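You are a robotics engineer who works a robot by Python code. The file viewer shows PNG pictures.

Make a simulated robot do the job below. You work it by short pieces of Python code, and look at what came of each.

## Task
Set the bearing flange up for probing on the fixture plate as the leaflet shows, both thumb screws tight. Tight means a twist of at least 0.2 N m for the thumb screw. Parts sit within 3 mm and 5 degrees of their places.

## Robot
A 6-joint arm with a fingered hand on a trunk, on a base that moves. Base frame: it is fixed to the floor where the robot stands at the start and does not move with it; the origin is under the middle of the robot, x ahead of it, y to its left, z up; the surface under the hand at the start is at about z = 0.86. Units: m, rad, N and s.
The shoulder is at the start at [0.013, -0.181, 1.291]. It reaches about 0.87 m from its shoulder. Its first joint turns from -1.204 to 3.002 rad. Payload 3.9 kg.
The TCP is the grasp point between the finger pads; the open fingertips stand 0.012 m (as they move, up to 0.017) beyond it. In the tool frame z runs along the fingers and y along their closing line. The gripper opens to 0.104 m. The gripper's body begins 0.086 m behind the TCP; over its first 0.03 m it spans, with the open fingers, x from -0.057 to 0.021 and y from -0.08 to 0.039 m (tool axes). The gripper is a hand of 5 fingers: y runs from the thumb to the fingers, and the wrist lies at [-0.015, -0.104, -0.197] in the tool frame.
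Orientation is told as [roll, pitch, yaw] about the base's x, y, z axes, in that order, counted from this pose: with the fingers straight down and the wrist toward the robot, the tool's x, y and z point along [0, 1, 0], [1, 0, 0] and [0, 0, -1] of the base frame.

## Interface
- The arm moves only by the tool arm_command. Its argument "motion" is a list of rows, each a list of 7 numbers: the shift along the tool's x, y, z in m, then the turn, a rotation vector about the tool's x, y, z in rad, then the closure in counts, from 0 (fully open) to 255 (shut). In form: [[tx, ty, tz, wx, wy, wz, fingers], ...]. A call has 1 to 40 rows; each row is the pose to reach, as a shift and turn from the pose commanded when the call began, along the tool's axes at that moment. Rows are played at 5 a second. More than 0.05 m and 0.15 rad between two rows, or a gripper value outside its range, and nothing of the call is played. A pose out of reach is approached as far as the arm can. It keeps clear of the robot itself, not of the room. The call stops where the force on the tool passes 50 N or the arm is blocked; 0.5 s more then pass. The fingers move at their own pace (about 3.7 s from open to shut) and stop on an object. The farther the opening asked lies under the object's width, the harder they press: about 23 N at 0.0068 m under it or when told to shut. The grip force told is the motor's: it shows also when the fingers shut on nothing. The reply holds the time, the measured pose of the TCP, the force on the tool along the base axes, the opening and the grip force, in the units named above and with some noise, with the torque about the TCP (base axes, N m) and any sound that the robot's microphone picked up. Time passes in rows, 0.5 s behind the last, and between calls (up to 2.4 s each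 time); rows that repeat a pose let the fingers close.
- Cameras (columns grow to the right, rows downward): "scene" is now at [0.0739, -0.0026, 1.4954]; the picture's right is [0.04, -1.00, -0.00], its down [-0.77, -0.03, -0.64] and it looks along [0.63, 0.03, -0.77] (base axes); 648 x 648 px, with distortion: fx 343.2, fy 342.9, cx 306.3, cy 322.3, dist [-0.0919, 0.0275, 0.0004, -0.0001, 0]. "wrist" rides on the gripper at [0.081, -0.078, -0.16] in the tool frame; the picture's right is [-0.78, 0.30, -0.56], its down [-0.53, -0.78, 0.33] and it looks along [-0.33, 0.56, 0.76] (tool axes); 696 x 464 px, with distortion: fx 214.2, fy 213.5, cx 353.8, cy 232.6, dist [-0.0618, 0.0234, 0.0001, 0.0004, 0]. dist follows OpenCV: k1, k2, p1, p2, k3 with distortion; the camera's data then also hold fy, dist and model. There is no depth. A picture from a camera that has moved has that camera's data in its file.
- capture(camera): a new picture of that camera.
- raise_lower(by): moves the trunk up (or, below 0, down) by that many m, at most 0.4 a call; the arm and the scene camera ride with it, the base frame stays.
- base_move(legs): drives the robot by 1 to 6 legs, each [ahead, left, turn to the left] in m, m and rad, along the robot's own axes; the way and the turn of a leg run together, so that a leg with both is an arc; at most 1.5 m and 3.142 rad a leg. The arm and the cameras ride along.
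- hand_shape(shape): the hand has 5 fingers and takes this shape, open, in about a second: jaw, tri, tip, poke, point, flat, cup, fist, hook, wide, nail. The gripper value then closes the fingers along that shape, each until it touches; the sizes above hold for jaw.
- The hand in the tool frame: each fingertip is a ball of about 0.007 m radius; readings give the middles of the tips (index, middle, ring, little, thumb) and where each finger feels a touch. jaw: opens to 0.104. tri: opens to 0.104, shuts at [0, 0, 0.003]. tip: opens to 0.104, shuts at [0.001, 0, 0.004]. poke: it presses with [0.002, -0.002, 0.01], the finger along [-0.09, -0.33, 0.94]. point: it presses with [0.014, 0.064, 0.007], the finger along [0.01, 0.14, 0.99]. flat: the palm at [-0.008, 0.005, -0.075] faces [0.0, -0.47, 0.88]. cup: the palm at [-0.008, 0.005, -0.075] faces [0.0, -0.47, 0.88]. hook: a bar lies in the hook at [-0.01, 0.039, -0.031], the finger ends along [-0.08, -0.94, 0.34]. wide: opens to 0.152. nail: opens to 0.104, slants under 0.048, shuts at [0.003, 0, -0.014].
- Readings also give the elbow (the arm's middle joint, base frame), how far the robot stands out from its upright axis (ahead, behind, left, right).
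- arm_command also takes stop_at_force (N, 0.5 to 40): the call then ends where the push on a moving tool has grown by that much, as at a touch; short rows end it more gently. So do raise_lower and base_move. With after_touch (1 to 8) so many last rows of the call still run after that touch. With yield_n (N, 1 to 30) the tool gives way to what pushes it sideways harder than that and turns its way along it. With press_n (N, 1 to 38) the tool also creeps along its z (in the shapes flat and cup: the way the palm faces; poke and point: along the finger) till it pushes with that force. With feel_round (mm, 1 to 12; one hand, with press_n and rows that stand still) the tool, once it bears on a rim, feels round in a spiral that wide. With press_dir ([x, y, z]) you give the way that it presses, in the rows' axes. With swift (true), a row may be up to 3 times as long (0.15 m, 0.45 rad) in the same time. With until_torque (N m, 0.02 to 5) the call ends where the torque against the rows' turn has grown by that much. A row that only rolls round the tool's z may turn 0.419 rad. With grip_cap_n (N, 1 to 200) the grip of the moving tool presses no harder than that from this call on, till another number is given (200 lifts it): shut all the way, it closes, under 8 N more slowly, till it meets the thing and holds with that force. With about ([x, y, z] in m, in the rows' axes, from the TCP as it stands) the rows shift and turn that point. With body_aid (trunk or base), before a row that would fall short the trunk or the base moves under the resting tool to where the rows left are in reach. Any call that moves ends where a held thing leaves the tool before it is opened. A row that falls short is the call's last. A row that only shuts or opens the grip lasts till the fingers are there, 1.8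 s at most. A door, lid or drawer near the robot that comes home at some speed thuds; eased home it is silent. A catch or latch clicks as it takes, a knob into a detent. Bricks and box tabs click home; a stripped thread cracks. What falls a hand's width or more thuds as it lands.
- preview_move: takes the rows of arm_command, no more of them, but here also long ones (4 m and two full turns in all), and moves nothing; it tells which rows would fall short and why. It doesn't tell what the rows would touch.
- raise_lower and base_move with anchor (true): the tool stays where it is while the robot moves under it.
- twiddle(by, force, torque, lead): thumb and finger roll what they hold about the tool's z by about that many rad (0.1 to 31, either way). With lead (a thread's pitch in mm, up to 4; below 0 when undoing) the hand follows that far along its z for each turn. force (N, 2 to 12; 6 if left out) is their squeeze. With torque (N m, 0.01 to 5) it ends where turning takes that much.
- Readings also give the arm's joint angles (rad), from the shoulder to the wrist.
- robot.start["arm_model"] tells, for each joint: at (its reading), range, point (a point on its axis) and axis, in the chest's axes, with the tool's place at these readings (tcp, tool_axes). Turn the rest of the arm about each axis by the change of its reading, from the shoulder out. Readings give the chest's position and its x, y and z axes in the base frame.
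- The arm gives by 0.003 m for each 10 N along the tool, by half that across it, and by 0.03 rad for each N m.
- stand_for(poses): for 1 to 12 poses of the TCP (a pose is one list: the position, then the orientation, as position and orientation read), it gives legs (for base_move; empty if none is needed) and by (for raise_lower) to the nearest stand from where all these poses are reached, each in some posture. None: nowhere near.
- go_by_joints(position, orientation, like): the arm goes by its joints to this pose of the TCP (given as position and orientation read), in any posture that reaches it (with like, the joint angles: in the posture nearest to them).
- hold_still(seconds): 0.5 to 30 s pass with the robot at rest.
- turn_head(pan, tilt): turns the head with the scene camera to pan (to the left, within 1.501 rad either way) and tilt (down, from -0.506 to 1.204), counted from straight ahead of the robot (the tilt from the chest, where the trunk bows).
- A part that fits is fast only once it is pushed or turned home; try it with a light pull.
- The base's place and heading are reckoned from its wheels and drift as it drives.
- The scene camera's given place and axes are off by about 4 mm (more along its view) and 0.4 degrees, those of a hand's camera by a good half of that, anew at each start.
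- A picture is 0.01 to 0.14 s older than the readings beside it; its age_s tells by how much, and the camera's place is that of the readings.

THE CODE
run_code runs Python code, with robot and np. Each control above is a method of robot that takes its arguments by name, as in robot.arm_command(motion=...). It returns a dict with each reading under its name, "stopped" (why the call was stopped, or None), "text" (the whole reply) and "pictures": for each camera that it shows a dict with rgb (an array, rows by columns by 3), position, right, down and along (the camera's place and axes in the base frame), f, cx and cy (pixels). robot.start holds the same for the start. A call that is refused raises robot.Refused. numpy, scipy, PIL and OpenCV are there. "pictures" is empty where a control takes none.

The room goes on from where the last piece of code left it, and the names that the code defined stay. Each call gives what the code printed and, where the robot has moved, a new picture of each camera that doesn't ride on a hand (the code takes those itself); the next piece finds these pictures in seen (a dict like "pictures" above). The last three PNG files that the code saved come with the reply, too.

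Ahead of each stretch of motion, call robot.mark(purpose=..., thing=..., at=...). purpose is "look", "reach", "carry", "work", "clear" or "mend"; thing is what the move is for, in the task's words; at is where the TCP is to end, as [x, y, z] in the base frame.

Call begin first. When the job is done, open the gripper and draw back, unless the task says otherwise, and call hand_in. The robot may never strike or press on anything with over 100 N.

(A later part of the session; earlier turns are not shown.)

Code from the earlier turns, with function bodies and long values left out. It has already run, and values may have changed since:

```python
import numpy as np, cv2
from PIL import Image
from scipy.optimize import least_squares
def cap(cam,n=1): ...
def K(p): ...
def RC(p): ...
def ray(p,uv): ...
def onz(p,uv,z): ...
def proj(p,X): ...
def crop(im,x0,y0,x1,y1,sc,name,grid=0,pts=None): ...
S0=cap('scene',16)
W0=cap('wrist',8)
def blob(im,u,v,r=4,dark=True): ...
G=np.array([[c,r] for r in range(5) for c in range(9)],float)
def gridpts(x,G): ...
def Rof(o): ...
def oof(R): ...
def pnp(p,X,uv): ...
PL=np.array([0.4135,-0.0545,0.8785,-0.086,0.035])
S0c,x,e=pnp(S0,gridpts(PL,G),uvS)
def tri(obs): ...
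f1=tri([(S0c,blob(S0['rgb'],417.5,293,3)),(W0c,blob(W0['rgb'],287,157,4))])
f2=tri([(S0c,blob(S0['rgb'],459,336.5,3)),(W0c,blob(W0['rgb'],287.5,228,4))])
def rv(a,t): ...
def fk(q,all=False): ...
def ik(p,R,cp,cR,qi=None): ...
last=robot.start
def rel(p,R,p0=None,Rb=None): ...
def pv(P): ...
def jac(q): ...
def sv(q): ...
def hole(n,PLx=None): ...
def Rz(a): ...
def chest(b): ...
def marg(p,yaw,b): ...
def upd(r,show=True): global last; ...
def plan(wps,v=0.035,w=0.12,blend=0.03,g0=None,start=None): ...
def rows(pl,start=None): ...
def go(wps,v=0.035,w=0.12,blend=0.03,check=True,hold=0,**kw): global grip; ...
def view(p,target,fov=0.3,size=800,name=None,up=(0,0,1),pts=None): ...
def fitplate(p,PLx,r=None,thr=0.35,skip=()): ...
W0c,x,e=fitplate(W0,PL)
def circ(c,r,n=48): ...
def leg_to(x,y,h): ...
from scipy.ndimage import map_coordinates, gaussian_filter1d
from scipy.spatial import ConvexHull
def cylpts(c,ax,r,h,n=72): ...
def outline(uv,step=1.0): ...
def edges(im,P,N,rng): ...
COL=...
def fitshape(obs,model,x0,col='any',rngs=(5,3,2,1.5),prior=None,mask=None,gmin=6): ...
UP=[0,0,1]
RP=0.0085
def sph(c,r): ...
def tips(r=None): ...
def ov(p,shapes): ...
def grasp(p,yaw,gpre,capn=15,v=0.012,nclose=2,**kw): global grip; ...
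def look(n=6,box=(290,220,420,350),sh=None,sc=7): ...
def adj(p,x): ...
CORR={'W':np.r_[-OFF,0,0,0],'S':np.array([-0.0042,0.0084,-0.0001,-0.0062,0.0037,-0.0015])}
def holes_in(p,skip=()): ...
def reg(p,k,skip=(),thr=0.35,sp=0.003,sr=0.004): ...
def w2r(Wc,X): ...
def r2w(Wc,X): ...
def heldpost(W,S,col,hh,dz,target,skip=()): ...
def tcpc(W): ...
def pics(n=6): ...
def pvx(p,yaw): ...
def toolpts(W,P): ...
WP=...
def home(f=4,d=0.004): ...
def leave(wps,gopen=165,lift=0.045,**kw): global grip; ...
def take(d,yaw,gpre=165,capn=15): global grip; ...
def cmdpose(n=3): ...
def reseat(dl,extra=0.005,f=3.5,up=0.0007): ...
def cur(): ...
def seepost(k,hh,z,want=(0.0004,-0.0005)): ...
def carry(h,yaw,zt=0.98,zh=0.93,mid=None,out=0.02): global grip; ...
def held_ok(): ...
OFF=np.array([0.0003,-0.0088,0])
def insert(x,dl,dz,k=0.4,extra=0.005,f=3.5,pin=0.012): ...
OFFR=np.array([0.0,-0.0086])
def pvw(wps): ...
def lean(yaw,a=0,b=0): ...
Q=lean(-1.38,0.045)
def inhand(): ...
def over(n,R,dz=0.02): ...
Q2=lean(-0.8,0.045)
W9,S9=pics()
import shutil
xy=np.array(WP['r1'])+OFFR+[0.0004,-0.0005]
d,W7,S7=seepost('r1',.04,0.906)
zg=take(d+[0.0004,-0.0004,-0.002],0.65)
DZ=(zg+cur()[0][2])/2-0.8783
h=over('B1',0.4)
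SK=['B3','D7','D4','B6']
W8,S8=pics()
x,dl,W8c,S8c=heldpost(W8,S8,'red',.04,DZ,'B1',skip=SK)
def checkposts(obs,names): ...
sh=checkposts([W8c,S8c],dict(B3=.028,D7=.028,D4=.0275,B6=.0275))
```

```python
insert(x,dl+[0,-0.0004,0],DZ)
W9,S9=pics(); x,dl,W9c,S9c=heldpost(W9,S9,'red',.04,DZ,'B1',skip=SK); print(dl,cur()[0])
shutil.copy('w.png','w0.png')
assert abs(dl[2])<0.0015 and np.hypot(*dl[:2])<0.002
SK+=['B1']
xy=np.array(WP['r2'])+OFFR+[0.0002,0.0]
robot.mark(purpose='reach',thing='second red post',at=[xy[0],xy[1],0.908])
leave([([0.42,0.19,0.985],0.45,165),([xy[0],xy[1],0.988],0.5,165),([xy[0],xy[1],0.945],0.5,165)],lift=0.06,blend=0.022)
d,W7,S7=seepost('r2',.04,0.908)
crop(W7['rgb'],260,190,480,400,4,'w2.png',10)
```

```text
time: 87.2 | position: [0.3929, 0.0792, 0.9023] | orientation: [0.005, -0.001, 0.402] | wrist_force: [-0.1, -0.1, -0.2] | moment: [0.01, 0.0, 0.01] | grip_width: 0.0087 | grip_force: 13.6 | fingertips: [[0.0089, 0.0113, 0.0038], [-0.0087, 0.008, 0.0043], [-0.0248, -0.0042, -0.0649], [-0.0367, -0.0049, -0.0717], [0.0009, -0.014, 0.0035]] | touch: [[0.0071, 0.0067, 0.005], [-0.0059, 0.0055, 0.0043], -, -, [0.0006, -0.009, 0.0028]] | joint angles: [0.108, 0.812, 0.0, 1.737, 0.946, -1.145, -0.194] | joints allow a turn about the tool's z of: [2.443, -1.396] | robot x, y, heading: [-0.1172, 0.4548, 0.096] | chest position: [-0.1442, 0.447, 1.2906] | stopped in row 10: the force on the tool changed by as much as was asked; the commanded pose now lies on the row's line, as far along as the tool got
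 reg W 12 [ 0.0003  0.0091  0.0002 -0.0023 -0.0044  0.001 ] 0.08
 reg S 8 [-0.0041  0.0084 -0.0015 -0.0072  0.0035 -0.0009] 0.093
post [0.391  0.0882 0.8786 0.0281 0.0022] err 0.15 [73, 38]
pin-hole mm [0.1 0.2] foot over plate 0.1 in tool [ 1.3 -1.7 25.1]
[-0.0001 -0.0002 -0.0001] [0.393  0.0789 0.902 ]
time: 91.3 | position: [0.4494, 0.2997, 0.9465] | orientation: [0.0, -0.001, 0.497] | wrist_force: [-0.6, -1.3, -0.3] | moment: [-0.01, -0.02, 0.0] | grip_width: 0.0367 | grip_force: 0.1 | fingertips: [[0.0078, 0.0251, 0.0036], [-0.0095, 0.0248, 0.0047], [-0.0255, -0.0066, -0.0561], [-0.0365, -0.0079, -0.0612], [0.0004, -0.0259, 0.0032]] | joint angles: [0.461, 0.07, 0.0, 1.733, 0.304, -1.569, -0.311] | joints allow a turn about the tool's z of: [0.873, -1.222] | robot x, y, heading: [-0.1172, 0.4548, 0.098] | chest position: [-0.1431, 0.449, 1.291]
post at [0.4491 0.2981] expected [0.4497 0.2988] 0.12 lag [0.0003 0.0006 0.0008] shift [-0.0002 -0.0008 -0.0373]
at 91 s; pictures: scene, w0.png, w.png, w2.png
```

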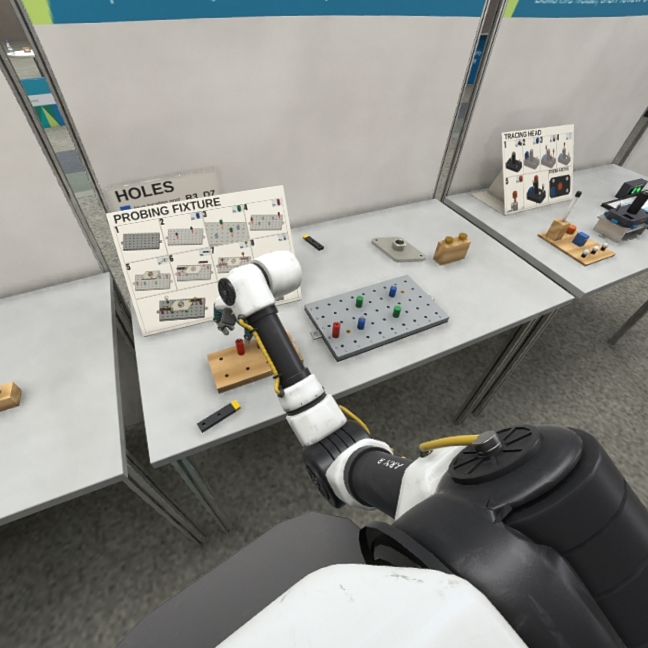

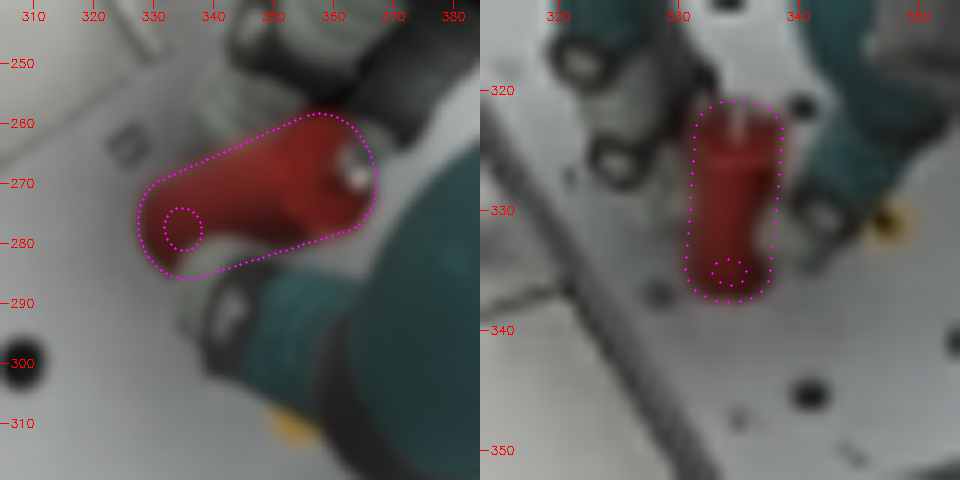

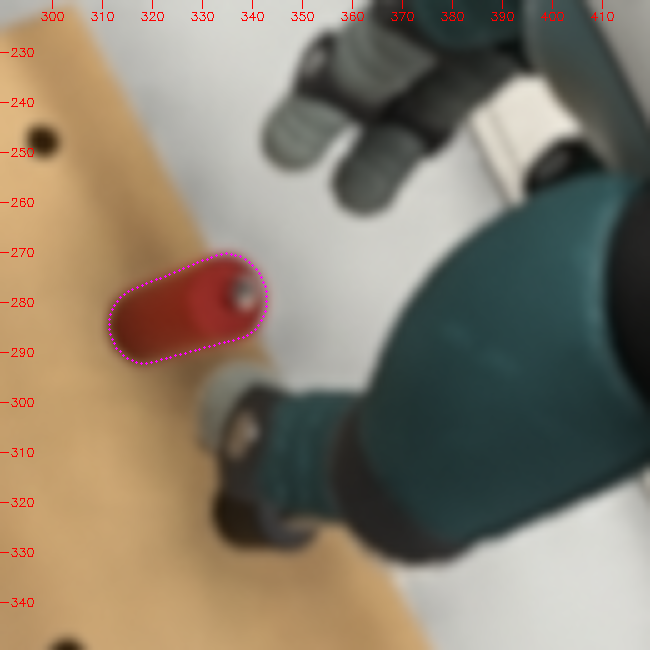

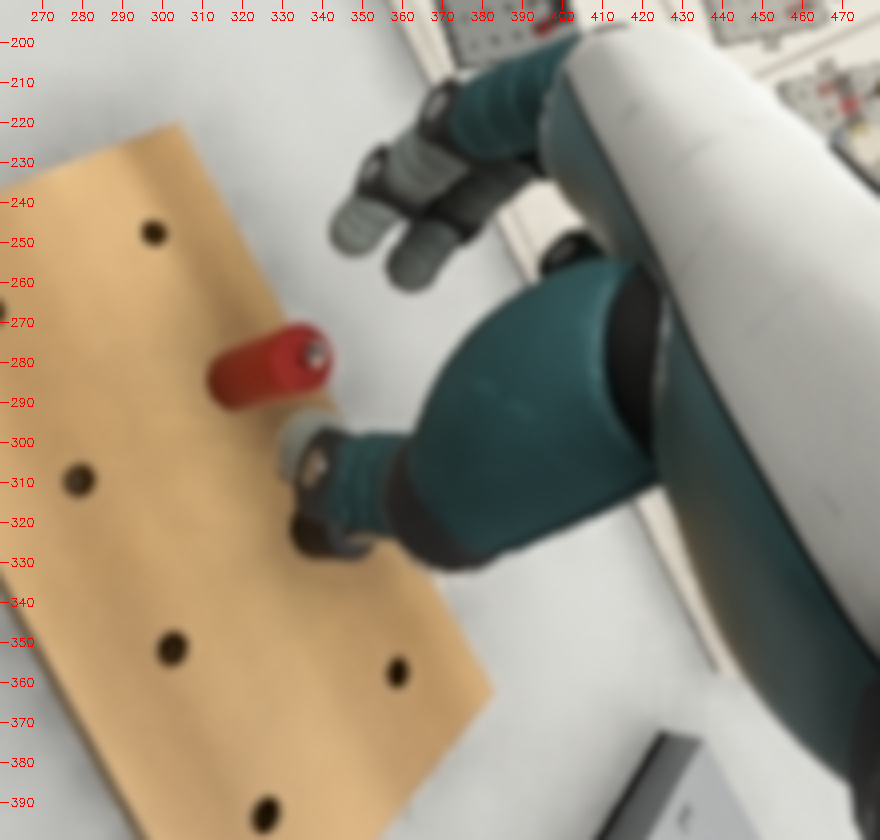

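```python
p,R=cur(); h=hole('D9')+OFF
for yaw in [-0.5,-0.7,-0.9,-1.1]:
    print(yaw,pvx(h+[0,0,.025],yaw),pvw([([.4,.28,.985],R),([.43,0,.98],yaw/2),([h[0],h[1],.975],yaw),([h[0],h[1]-.004,.9],yaw)]))
def search(poses,H,BX,BY,DZs=[0],n=8):
    res=[]
    for dz in DZs:
     for hh in H:
      for bx in BX:
       for by in BY:
        b=np.array([bx,by,hh,dz]); tot=[];ch=[]
        for alts in poses:   # each: list of alternatives, each a list of (p,yaw)
            best=(-9,None)
            for i,a in enumerate(alts):
                m=9
                for pp,y in a:
                    m=min(m,marg(pp,y,b)[0])
                    if m<best[0] or m<-0.5: break
                if m>best[0]: best=(m,i)
            tot.append(best[0]);ch.append(round(alts[best[1]][0][1],2))
            if best[0]<-0.3: break
        res.append((round(min(tot),2),b,np.round(tot,2),ch))
    res.sort(key=lambda r:-r[0])
    for r in res[:n]: print(r)
FL=np.array([0.6218,-0.3014,0.888]); C=hole('C5')
fl=[[(FL,y),(C+[0,0,.04],y+1.45),(C+[0,0,.08],y+1.45)] for y in (-1.1,-0.8,-0.5,-0.25)]+[[(FL,y),(C+[0,0,.04],y-1.69),(C+[0,0,.08],y-1.69)] for y in (0.4,0.7)]
search([fl],[-0.6,-0.3,0,0.3],[-0.06,-0.02,0.02,0.06],[0.05,0.1,0.15,0.2,0.25])
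```

```text
-0.5 (array([ 0.97,  0.78,  0.3 ,  0.55, -0.78, -0.2 ]), np.float64(0.001), np.float64(-0.0)) row 4 (row 4: the arm is stretched; short by 0.005 m and 0.0 rad; the last pose is in reach 
-0.7 (array([ 0.82,  0.76,  0.5 ,  0.38, -0.84,  0.2 ]), np.float64(0.0), np.float64(-0.023)) ok
-0.9 (array([ 0.83,  0.72,  0.48,  0.18, -0.86,  0.49]), np.float64(0.0), np.float64(-0.025)) ok
-1.1 (array([ 0.95,  0.68,  0.3 , -0.04, -0.85,  0.75]), np.float64(0.0), np.float64(-0.011)) ok
(np.float64(0.83), array([-0.02,  0.15,  0.  ,  0.  ]), array([0.83]), [-0.5])
(np.float64(0.78), array([-0.06,  0.05,  0.3 ,  0.  ]), array([0.78]), [-0.25])
(np.float64(0.71), array([0.02, 0.2 , 0.  , 0.  ]), array([0.71]), [-0.25])
(np.float64(0.67), array([-0.06,  0.1 ,  0.3 ,  0.  ]), array([0.67]), [-0.25])
(np.float64(0.6), array([0.02, 0.15, 0.  , 0.  ]), array([0.6]), [-0.25])
(np.float64(0.41), array([-0.02,  0.1 ,  0.  ,  0.  ]), array([0.41]), [-0.5])
(np.float64(0.39), array([0.02, 0.25, 0.  , 0.  ]), array([0.39]), [-0.5])
(np.float64(0.22), array([0.06, 0.2 , 0.  , 0.  ]), array([0.22]), [-0.25])
at 91 s; pictures: scene
```

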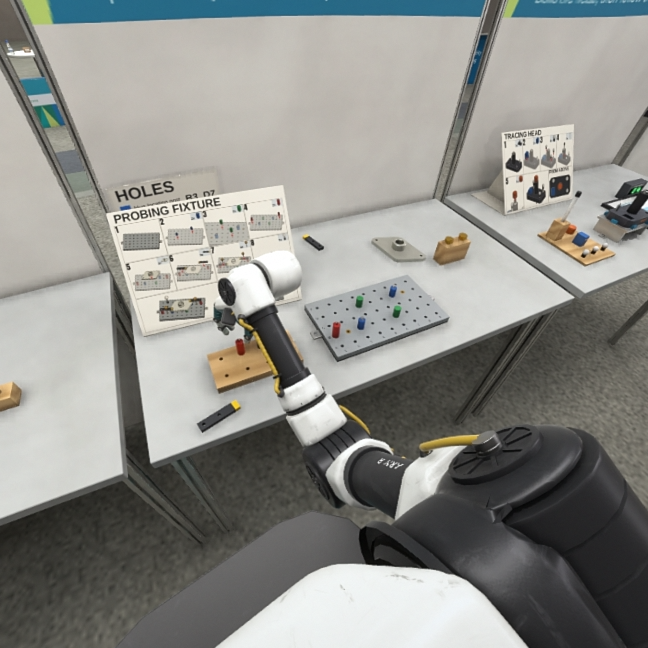

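```python
zg=take(d+[0.0002,0.0002,0],0.5); DZ=(zg+cur()[0][2])/2-0.8783; print(DZ,inhand()); held_ok()
def pre(P,yaw,b):
    """pose now, such that after driving to stand b the hand is at P,yaw"""
    x0,y0,h0=last['robot x, y, heading']
    return np.r_[x0,y0,0]+Rz(h0-b[2])@(np.array(P)-np.r_[b[:2],0]), yaw+h0-b[2]
B2=np.array([-0.015,0.16,0.0]); h=hole('D9')+[0,-0.004,0]
robot.mark(purpose='carry',thing='second red post',at=[h[0],h[1],0.908])
P,yw=pre([h[0],h[1],0.985],0.25,B2); print(P,yw)
p,R=cur()
pl=[(p+[0,0,a],R,255) for a in np.array([0.1,0.3,0.6,1])*0.02]
pl+=plan([([p[0],p[1],0.975],R,255),([0.395,0.285,0.985],0.47,255),(P,yw,255)],start=(pl[-1][0],R),blend=0.02)
rw=rows(pl); tx=robot.preview_move(motion=rw)['text']; assert tx.startswith('every'),tx
upd(robot.arm_command(motion=rw)); held_ok()
upd(robot.base_move(legs=[leg_to(*B2)]))
W8,S8=pics()
crop(W8['rgb'],0,0,696,464,2,'w2.png',50,proj(W8,gridpts(PL,G)+[0,-0.004,0]))
```

```text
time: 95.0 | position: [0.4517, 0.2992, 0.9089] | orientation: [0.0, -0.001, 0.497] | wrist_force: [0.0, 0.0, -0.2] | mean force: [0.3, 0.35, 0.13] | moment: [0.01, -0.03, 0.0] | grip_width: 0.0077 | grip_force: 12.1 | fingertips: [[0.0098, 0.0106, 0.0052], [-0.0087, 0.0084, 0.0028], [-0.0248, -0.0075, -0.0622], [-0.0365, -0.009, -0.0679], [-0.0006, -0.0145, 0.0028]] | touch: [[0.0072, 0.0067, 0.005], [-0.0053, 0.006, 0.0036], -, -, [-0.0004, -0.0091, 0.0024]] | joint angles: [0.417, 0.07, 0.0, 1.669, 0.305, -1.464, -0.34] | joints allow a turn about the tool's z of: [0.873, -1.745] | robot x, y, heading: [-0.1172, 0.4548, 0.096] | chest position: [-0.1431, 0.4489, 1.291]
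0.029581425993962296 [ 0.0018 -0.001   0.    ]
[0.3667 0.1387 0.985 ] 0.346
time: 98.4 | position: [0.3653, 0.139, 0.9857] | orientation: [0.002, 0.002, 0.349] | wrist_force: [-0.8, 0.7, 0.2] | moment: [0.03, -0.01, 0.01] | grip_width: 0.0076 | grip_force: 14.8 | fingertips: [[0.0088, 0.0099, 0.0036], [-0.0087, 0.0096, 0.0035], [-0.0251, -0.004, -0.0665], [-0.037, -0.0063, -0.07], [-0.0002, -0.0141, 0.0027]] | touch: [[0.0066, 0.0067, 0.0044], [-0.0048, 0.0067, 0.0043], -, -, [0.0001, -0.009, 0.0031]] | joint angles: [0.073, 0.89, 0.0, 2.087, 0.873, -1.311, 0.169] | joints allow a turn about the tool's z of: [1.745, -1.222] | robot x, y, heading: [-0.1172, 0.4549, 0.096] | chest position: [-0.1434, 0.448, 1.2905]
time: 101.1 | position: [0.4351, -0.2002, 0.986] | orientation: [0.001, 0.003, 0.248] | wrist_force: [1.2, -0.1, 0.0] | moment: [0.05, 0.03, 0.02] | grip_width: 0.0076 | grip_force: 15.0 | fingertips: [[0.0088, 0.0099, 0.0036], [-0.0087, 0.0096, 0.0035], [-0.0251, -0.004, -0.0665], [-0.037, -0.0063, -0.07], [-0.0002, -0.0141, 0.0027]] | touch: [[0.0055, 0.0071, 0.0039], [-0.0045, 0.0066, 0.0043], -, -, [0.0, -0.0088, 0.0032]] | joint angles: [0.073, 0.89, 0.0, 2.086, 0.873, -1.309, 0.168] | robot x, y, heading: [-0.0154, 0.1653, -0.002] | chest position: [-0.0403, 0.1581, 1.2907]
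at 101 s; pictures: scene, w2.png
```

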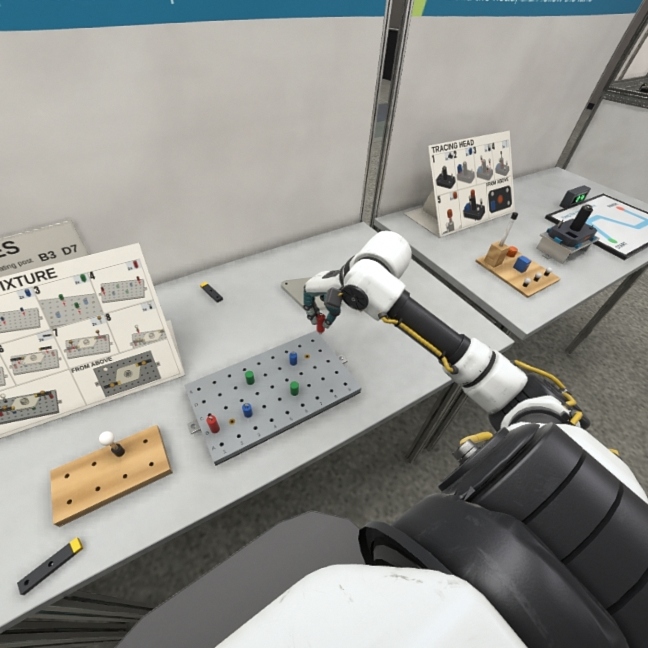

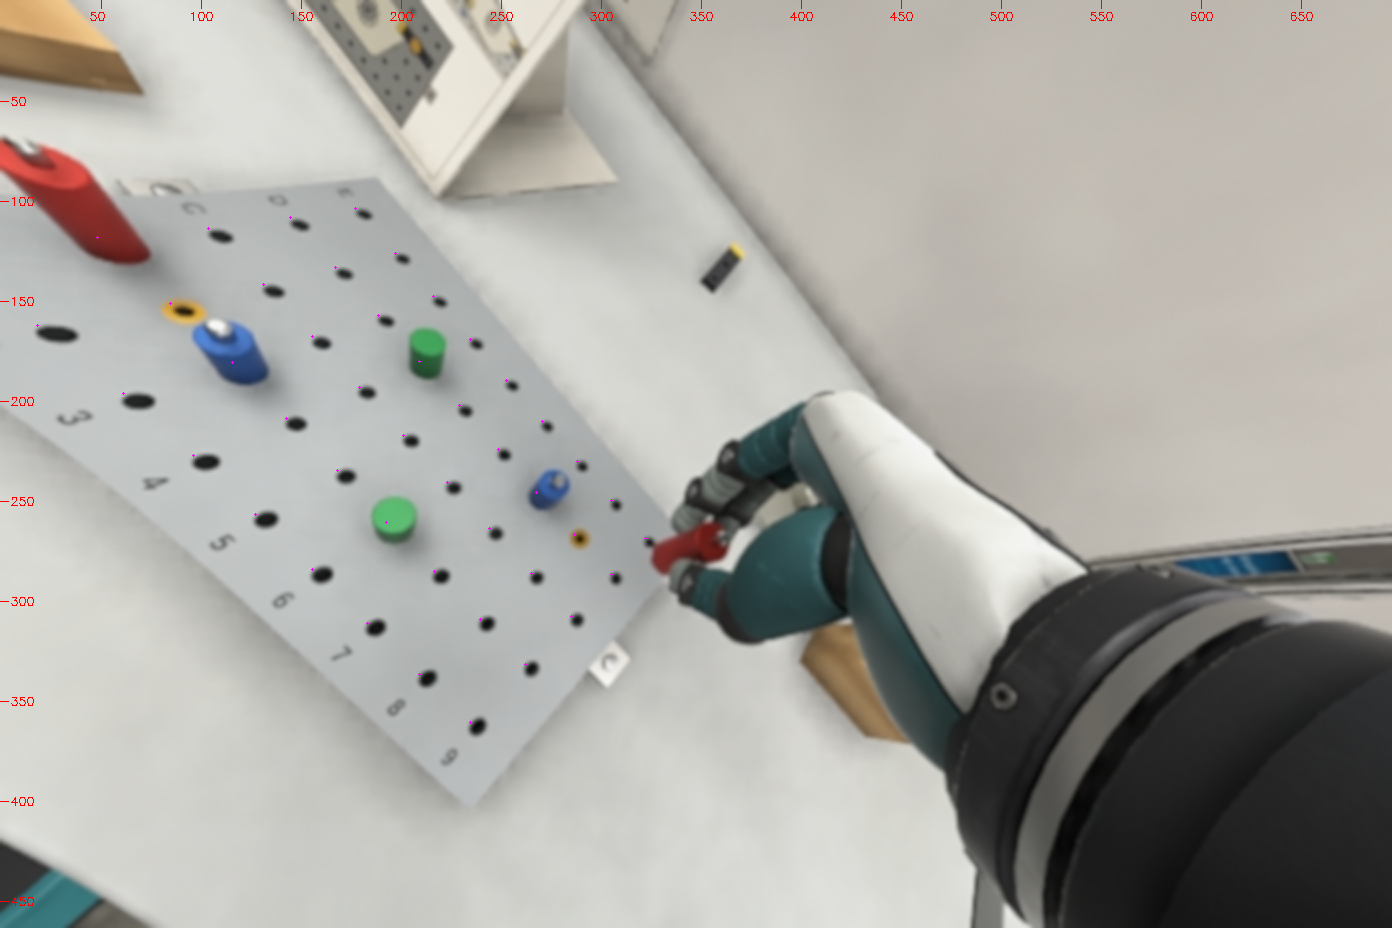

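```python
def coarse(p,k,skip=(),span=0.016):
    """search the camera's shift for the darkest hole samples"""
    g=cv2.GaussianBlur(p['rgb'].max(2).astype(np.float32),(0,0),1.2); g=g/cv2.GaussianBlur(g,(0,0),5)
    X=np.array([hole(r+str(c)) for r in 'ABCDE' for c in range(1,10) if r+str(c) not in skip])
    c=(X-p['position'])@RC(p); X=X[(c[:,2]>0.03)&(np.hypot(c[:,0],c[:,1])<2*c[:,2])]; best=(1e9,None)
    for dx in np.arange(-span,span+1e-4,.001):
        for dy in np.arange(-span,span+1e-4,.001):
            x=CORR[k]+[dx,dy,0,0,0,0]; uv=proj(adj(p,x),X)
            s=map_coordinates(g,[uv[:,1],uv[:,0]],order=1,cval=1).sum()
            if s<best[0]: best=(s,x)
    CORR[k]=best[1]
coarse(W8,'W',SK); coarse(S8,'S',SK)
x,dl,W8c,S8c=heldpost(W8,S8,'red',.04,DZ,'D9',skip=SK); print(dl,cur()[0],tcpc(W8)[0])
WA,SA=W8c,S8c
sh=checkposts([W8c,S8c],dict(B3=.028,D7=.028,D4=.0275,B6=.0275,B1=.04))
OFF=w2r(W8c,hole('D9'))-hole('D9'); print('OFF',OFF)
assert np.hypot(*dl[:2])<0.015
p,R=cur()
go([(p+dl+[0,0,0.017],R,255)],v=0.014)
W8,S8=pics(); x,dl,W8c,S8c=heldpost(W8,S8,'red',.04,DZ,'D9',skip=SK); print(dl,cur()[0],tcpc(W8)[0])
```

```text
reg W 37 [-0.0003  0.0087  0.0012 -0.0012  0.001   0.0029] 0.091
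 reg S 36 [-0.005   0.0066  0.0004 -0.0057  0.0047  0.0011] 0.091
post [ 0.4337 -0.1925  0.9568  0.003   0.0041] err 0.2 [71, 42]
pin-hole mm [-2.7  4.4] foot over plate 78.3 in tool [ 0.9 -1.9 29.7]
[ 0.0027 -0.0044 -0.0783] [ 0.4354 -0.1995  0.9857] [ 0.4361 -0.2017  0.9853]
B3 [ 0.1 -0.   0.3] 0.15
D7 [0.3 0.1 0.1] 0.11
D4 [-0.1  0.2 -0. ] 0.09
B6 [ 0.1 -0.2  1.2] 0.21
B1 [ 0.5  0.  -0.1] 0.13
OFF [ 0.0004 -0.0086 -0.0012]
time: 103.0 | position: [0.4385, -0.2035, 0.9248] | orientation: [-0.001, 0.001, 0.248] | wrist_force: [0.5, -0.8, 0.3] | moment: [0.0, 0.0, 0.0] | grip_width: 0.007 | grip_force: 15.1 | fingertips: [[0.0091, 0.0105, 0.0049], [-0.0088, 0.0094, 0.0042], [-0.0251, -0.004, -0.0665], [-0.037, -0.0063, -0.07], [-0.0002, -0.0141, 0.0027]] | touch: [[0.0063, 0.0066, 0.0052], [-0.0053, 0.0058, 0.0049], -, -, [0.0002, -0.0084, 0.0028]] | joint angles: [0.033, 0.752, 0.0, 1.974, 0.773, -1.239, 0.035] | joints allow a turn about the tool's z of: [2.094, -1.396] | robot x, y, heading: [-0.0154, 0.1653, -0.002] | chest position: [-0.0413, 0.1584, 1.2903]
 reg W 34 [-0.0011  0.009   0.0002 -0.0019  0.0008  0.0038] 0.105
 reg S 33 [-0.0056  0.0054  0.0005 -0.0044  0.0041  0.002 ] 0.065
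post [ 0.4361 -0.196   0.8956  0.0027  0.0038] err 0.23 [68, 38]
pin-hole mm [-0.3  1. ] foot over plate 17.1 in tool [ 0.8 -1.6 29.7]
[ 0.0003 -0.001  -0.0171] [ 0.4382 -0.204   0.9244] [ 0.4389 -0.2054  0.9251]
at 103 s; pictures: scene, w.png
```

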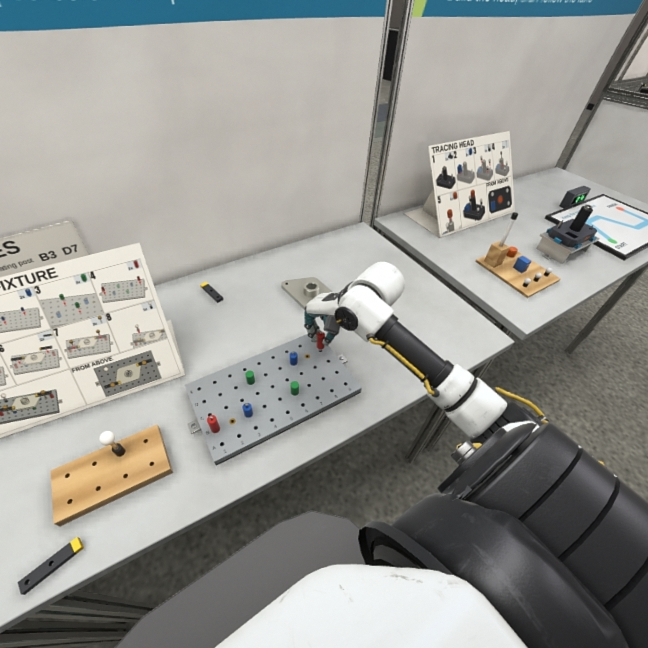

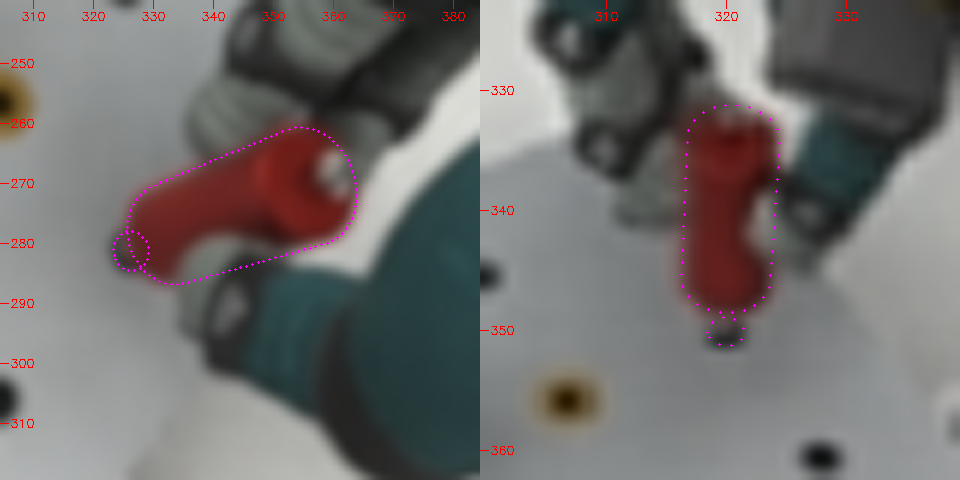

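```python
insert(x,dl,DZ)
W9,S9=pics(); x,dl,W9c,S9c=heldpost(W9,S9,'red',.04,DZ,'D9',skip=SK); print(dl,cur()[0])
SK+=['D9']
fc=(f1[0]+f2[0])/2; print(fc)
pp=np.r_[circ([fc[0],fc[1],0.8945],0.020),circ([fc[0],fc[1],0.8722],0.020),circ([fc[0],fc[1],0.8945],0.0125),circ(f1[0],.0035,16),circ(f2[0],.0035,16)]
a=crop(W0['rgb'],245,145,325,245,8,'a.png',10,proj(W0c,pp))
b=crop(S0['rgb'],405,283,472,350,12,'a.png',10,proj(S0c,pp))
Image.fromarray(np.hstack([a,b[:800]])).save('a.png')
t=hole('B3'); t2=hole('B1')
pp=np.r_[circ(t+[0,0,.028],.003,16),circ(t+[0,0,.036],.003,16),circ(t2+[0,0,.04],.003,16),circ(t2+[0,0,.046],.003,16),circ(t+[0,0,.028],RP),circ(t2+[0,0,.04],RP)]
crop(WA['rgb'],0,55,150,200,7,'b.png',10,proj(WA,pp))
```

```text
time: 104.8 | position: [0.4375, -0.2066, 0.9207] | orientation: [0.0, 0.002, 0.25] | wrist_force: [1.1, -0.5, 0.5] | moment: [-0.01, 0.03, 0.0] | grip_width: 0.0065 | grip_force: 15.1 | fingertips: [[0.008, 0.0099, 0.0046], [-0.0104, 0.0089, 0.003], [-0.0251, -0.004, -0.0665], [-0.037, -0.0063, -0.07], [-0.0002, -0.0141, 0.0027]] | touch: [[0.0052, 0.0073, 0.0046], [-0.0055, 0.0066, 0.0064], -, -, [0.0004, -0.0092, 0.0026]] | joint angles: [0.031, 0.745, 0.0, 1.962, 0.771, -1.23, 0.026] | joints allow a turn about the tool's z of: [2.094, -1.396] | robot x, y, heading: [-0.0154, 0.1653, -0.002] | chest position: [-0.0412, 0.1582, 1.2902] | stopped in row 7: the force on the tool changed by as much as was asked; the commanded pose now lies on the row's line, as far along as the tool got
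 reg W 34 [-0.0002  0.0069  0.0009 -0.0015  0.0007  0.0038] 0.109
 reg S 35 [-0.0053  0.0055  0.0003 -0.0046  0.0043  0.0019] 0.089
post [ 0.4357 -0.1971  0.8912  0.0095  0.0022] err 0.59 [69, 38]
pin-hole mm [-0.7 -0.1] foot over plate 12.7 in tool [ 1.1 -1.9 29.6]
[ 0.0007  0.0001 -0.0127] [ 0.4382 -0.2052  0.9198]
[ 0.6219 -0.3013  0.8724]
at 105 s; pictures: scene, w.png, a.png, b.png
```

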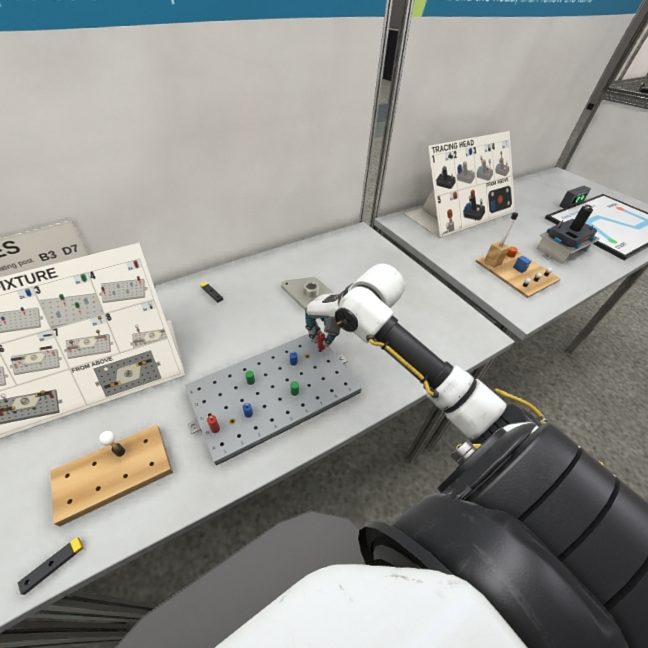

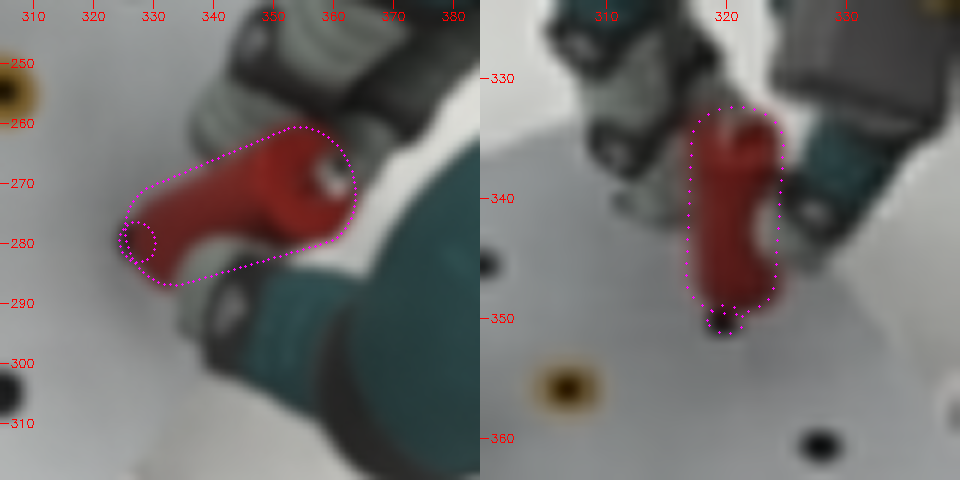

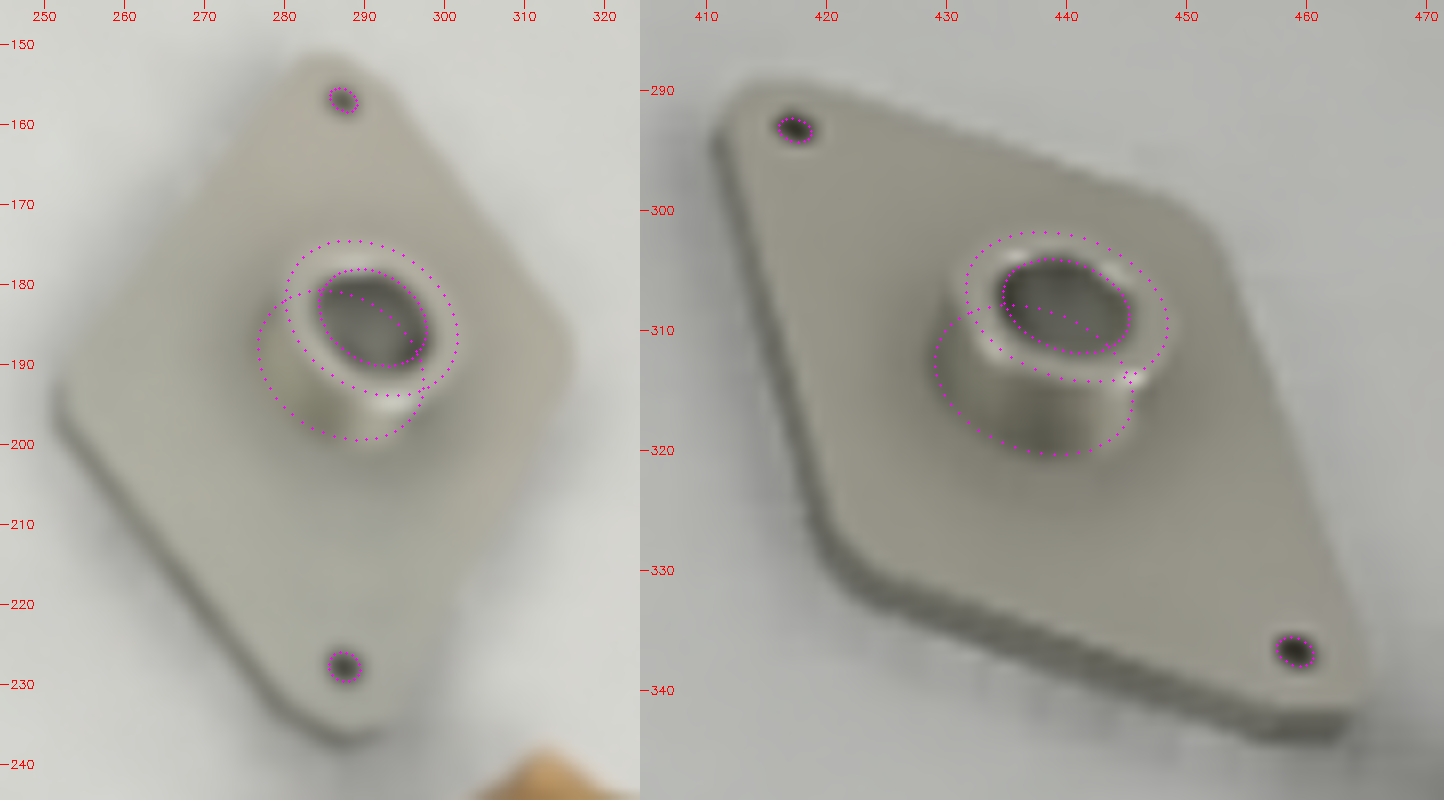

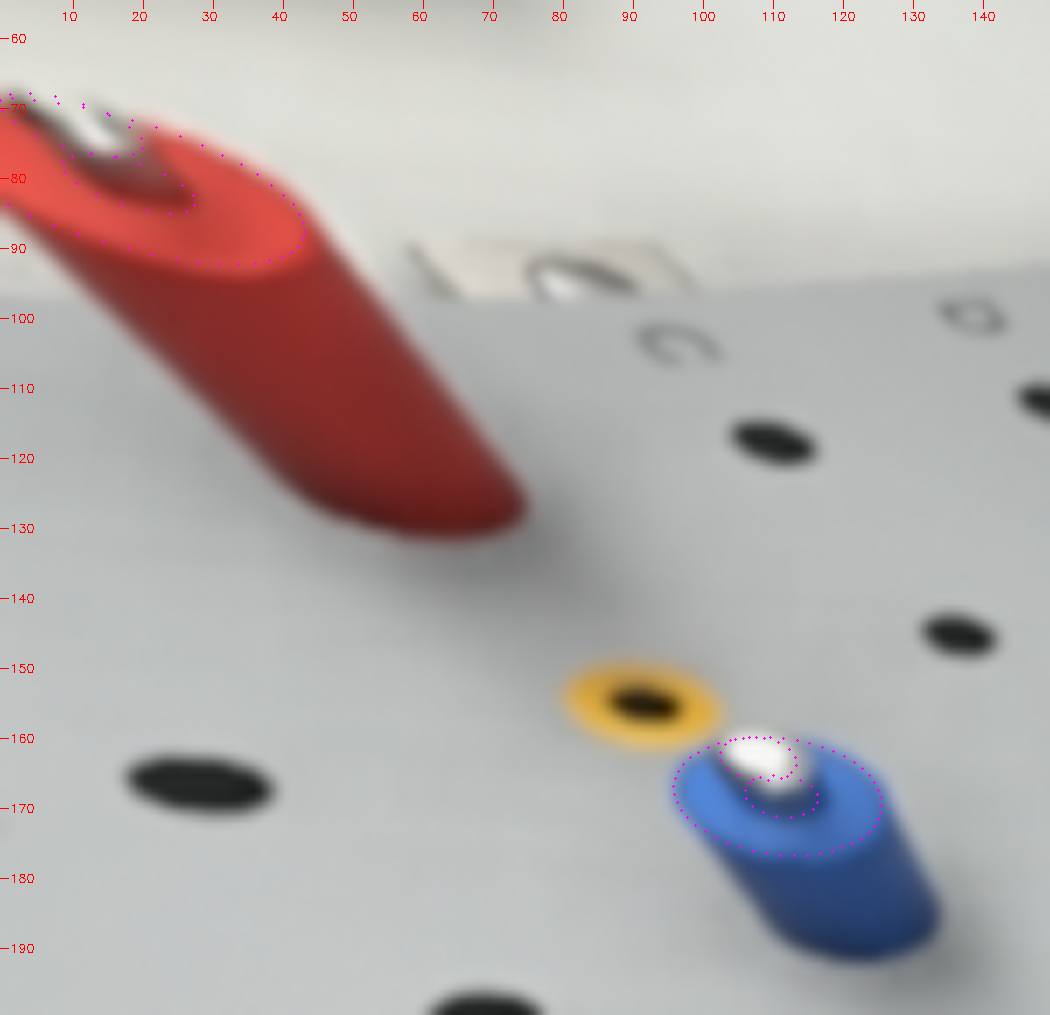

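```python
import inspect
_ls=least_squares
def fitshape(obs,model,x0,col='any',rngs=(5,3,2,1.5),prior=None,mask=None,gmin=6):
    x=np.array(x0,float)
    for rng in rngs:
        D=[]
        for p in obs:
            UV=[proj(p,X) for X in model(x)]
            for j,uv in enumerate(UV):
                cj=col[j] if isinstance(col,(list,tuple)) else col
                if cj is None: continue
                P,N=outline(uv); t,g,ci,co=edges(p['rgb'],P,N,rng); ok=g>gmin
                f=COL[cj]
                if f is not None: ok&=f(ci)&~f(co)
                for jj,u2 in enumerate(UV):
                    if jj!=j:
                        eq=ConvexHull(u2).equations; ok&=(P@eq[:,:2].T+eq[:,2]).max(1)>1.0
                if mask is not None: ok&=mask(p,P)
                D.append((p,j,(P+N*t[:,None])[ok],N[ok]))
        def f(x):
            M=model(x); return np.concatenate([(proj(p,M[j])@N.T).max(0)-(E*N).sum(1) for p,j,E,N in D if len(E)])
        for it in range(12):
            r=f(x); J=np.array([(f(x+1e-5*e)-f(x-1e-5*e))/2e-5 for e in np.eye(len(x))]).T
            sc=max(0.4,rng/(it+1)); w=1/np.sqrt(1+(r/sc)**2)
            A=J*w[:,None]; b=-r*w
            if prior is not None: A=np.r_[A,np.diag(1/np.array(prior))]; b=np.r_[b,-(x-np.array(x0))/np.array(prior)]
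            x=x+np.linalg.lstsq(A,b,rcond=None)[0]
    return x,np.median(np.abs(f(x))),D
x,dl,W8c,S8c=heldpost(W8,S8,'red',.04,DZ,'D9',skip=SK); print(dl); shutil.copy('w.png','w0.png')
x,dl,W9c,S9c=heldpost(W9,S9,'red',.04,DZ,'D9',skip=SK); print(dl)
```

```text
reg W 34 [-0.0011  0.009   0.0002 -0.0019  0.0008  0.0038] 0.105
 reg S 33 [-0.0056  0.0052  0.0005 -0.0042  0.0041  0.002 ] 0.065
post [ 0.436  -0.196   0.8957  0.0112  0.0084] err 0.3 [70, 38]
pin-hole mm [-0.4  0.9] foot over plate 17.2 in tool [ 0.8 -1.7 29.6]
[ 0.0004 -0.0009 -0.0172]
 reg W 34 [-0.0002  0.0069  0.0009 -0.0015  0.0007  0.0038] 0.109
 reg S 35 [-0.0053  0.0055  0.0003 -0.0046  0.0043  0.0019] 0.089
post [ 0.4355 -0.1968  0.8912  0.0316 -0.0105] err 0.51 [72, 40]
pin-hole mm [-1.1  0.2] foot over plate 12.7 in tool [ 1.5 -2.1 29.6]
[ 0.0011 -0.0002 -0.0127]
at 105 s; pictures: w0.png, w.png
```

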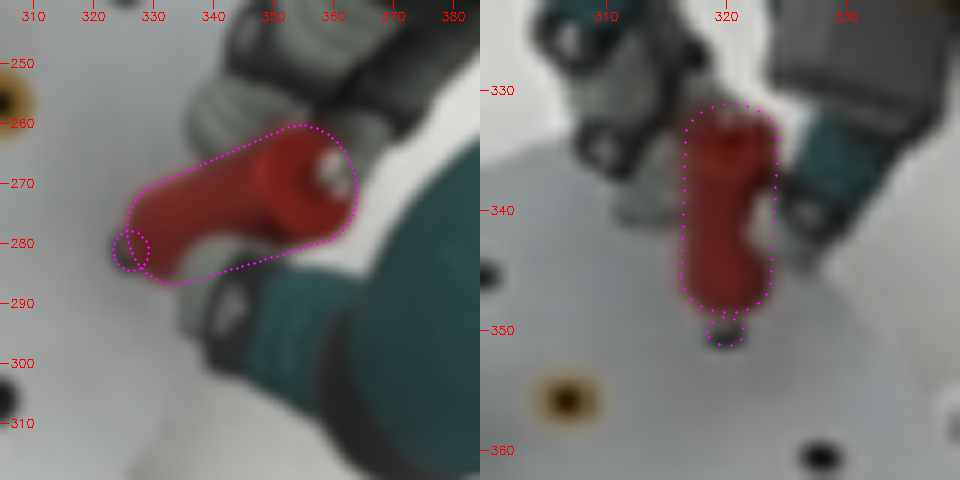

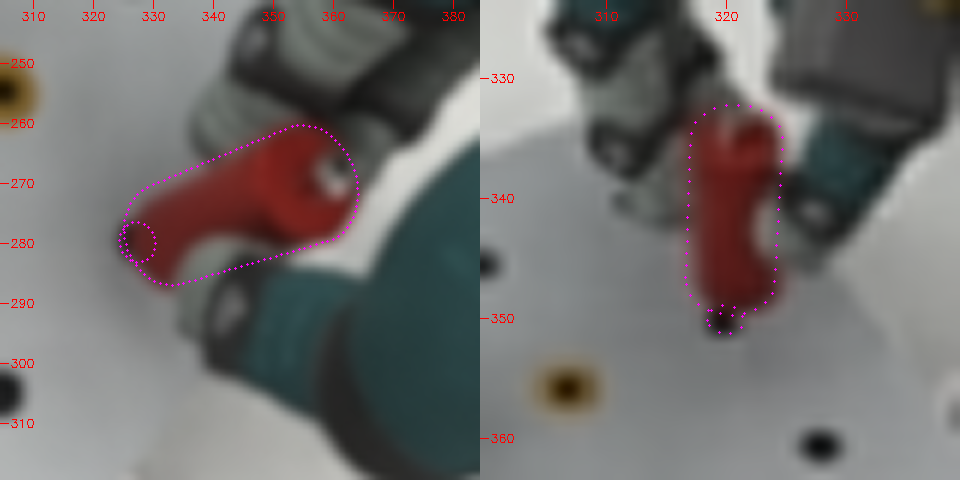

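```python
mod=lambda x:[cylpts(x[:3],[x[3],x[4],1],RP,.04)]
out=[]
for t0 in ([0,0],[0.05,0.08]):
    x0=[x[0]-0.027*t0[0],x[1]-0.027*t0[1],x[2]]+t0
    xx,e,D=fitshape([W9c,S9c],mod,x0,'red',rngs=(3,2,1.5),prior=[.01,.01,.0005,.2,.2]); print(xx,e)
    a=crop(W9['rgb'],315,250,375,300,10,'w.png',10,D[0][2]); b=crop(S9['rgb'],308,329,333,354,20,'w.png',10,D[1][2])
    out.append(np.hstack([a,b]))
Image.fromarray(np.vstack(out)).save('w.png')
```

```text
[ 0.4353 -0.1966  0.8912  0.0379 -0.0187] 0.5000091062507579
[ 0.4349 -0.1996  0.8912  0.0588  0.0674] 0.29181265900766107
at 105 s; pictures: w.png
```

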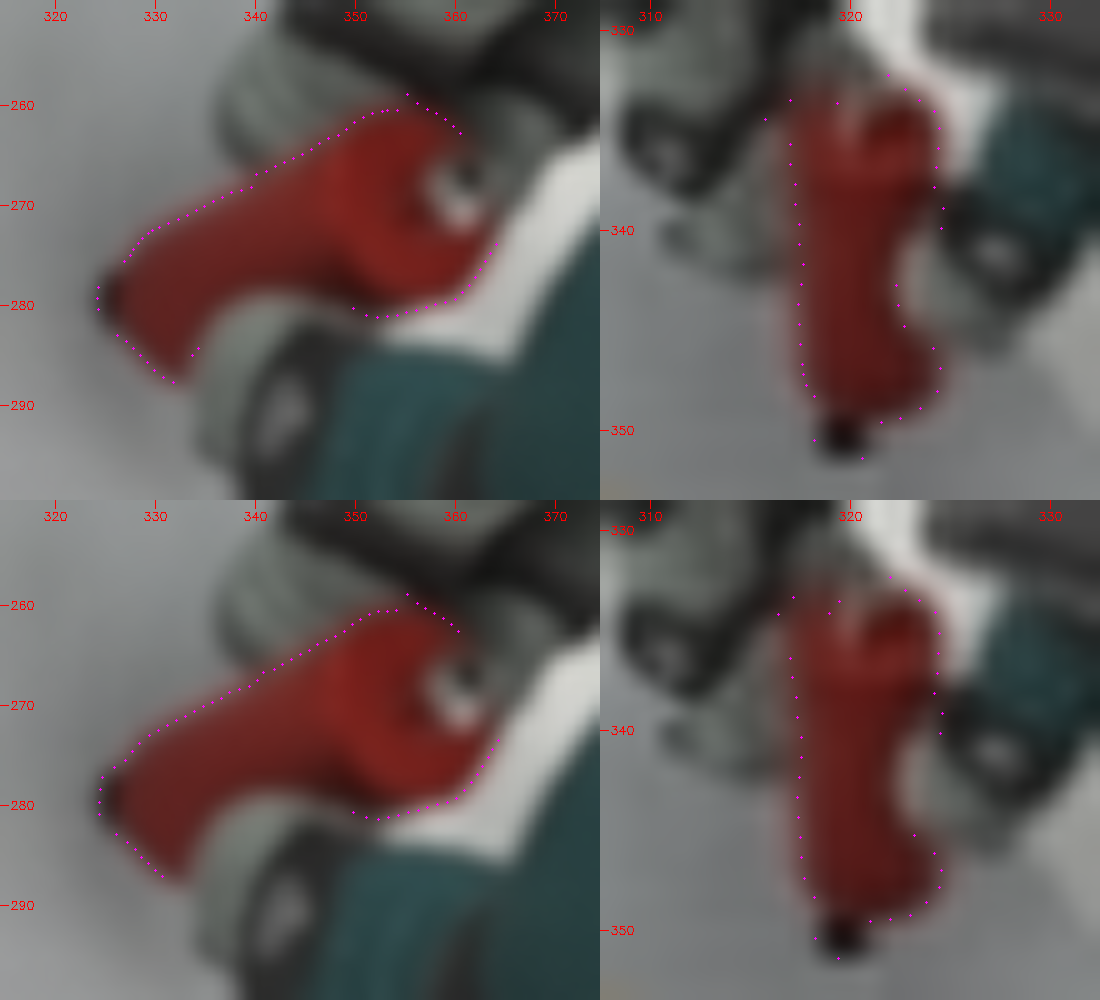

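```python
def chroma(p):
    q=dict(p); l=(p['rgb']/255)**2.2; c=np.clip(l[...,0]-l[...,1],0,None); 
    c=np.clip(p['rgb'][...,0]-p['rgb'][...,1],0,None)
    q['rgb']=np.stack([c*2+20,c*0+20,c*0+20],-1); return q
mod=lambda x:[cylpts(x[:3],[x[3],x[4],1],x[5],.04)]
out=[]
for Wc,Sc,z in ((W8c,S8c,.8957),(W9c,S9c,.8912)):
    x0=[0.4355,-0.198,z,.03,.03,RP]
    xx,e,D=fitshape([chroma(Wc),chroma(Sc)],mod,x0,'any',rngs=(3,2,1.5),prior=[.01,.01,.0005,.2,.2,.0005]); print(xx,e,(xx[:2]-0.012*xx[3:5]-hole('D9')[:2])*1000)
    a=crop(Wc['rgb'],315,250,375,300,10,'w.png',10,ov(Wc,mod(xx))); b=crop(Sc['rgb'],308,329,333,354,20,'w.png',10,ov(Sc,mod(xx)))
    out.append(np.hstack([a,b]))
Image.fromarray(np.vstack(out)).save('w.png')
```

```text
[ 0.4353 -0.1955  0.8957  0.0614 -0.0122  0.0081] 0.2326335269009121 [-1.8322  1.5947]
[ 0.4351 -0.1983  0.8912  0.0664  0.0266  0.0081] 0.16657735800275475 [-2.0288 -1.6347]
at 105 s; pictures: w.png
```

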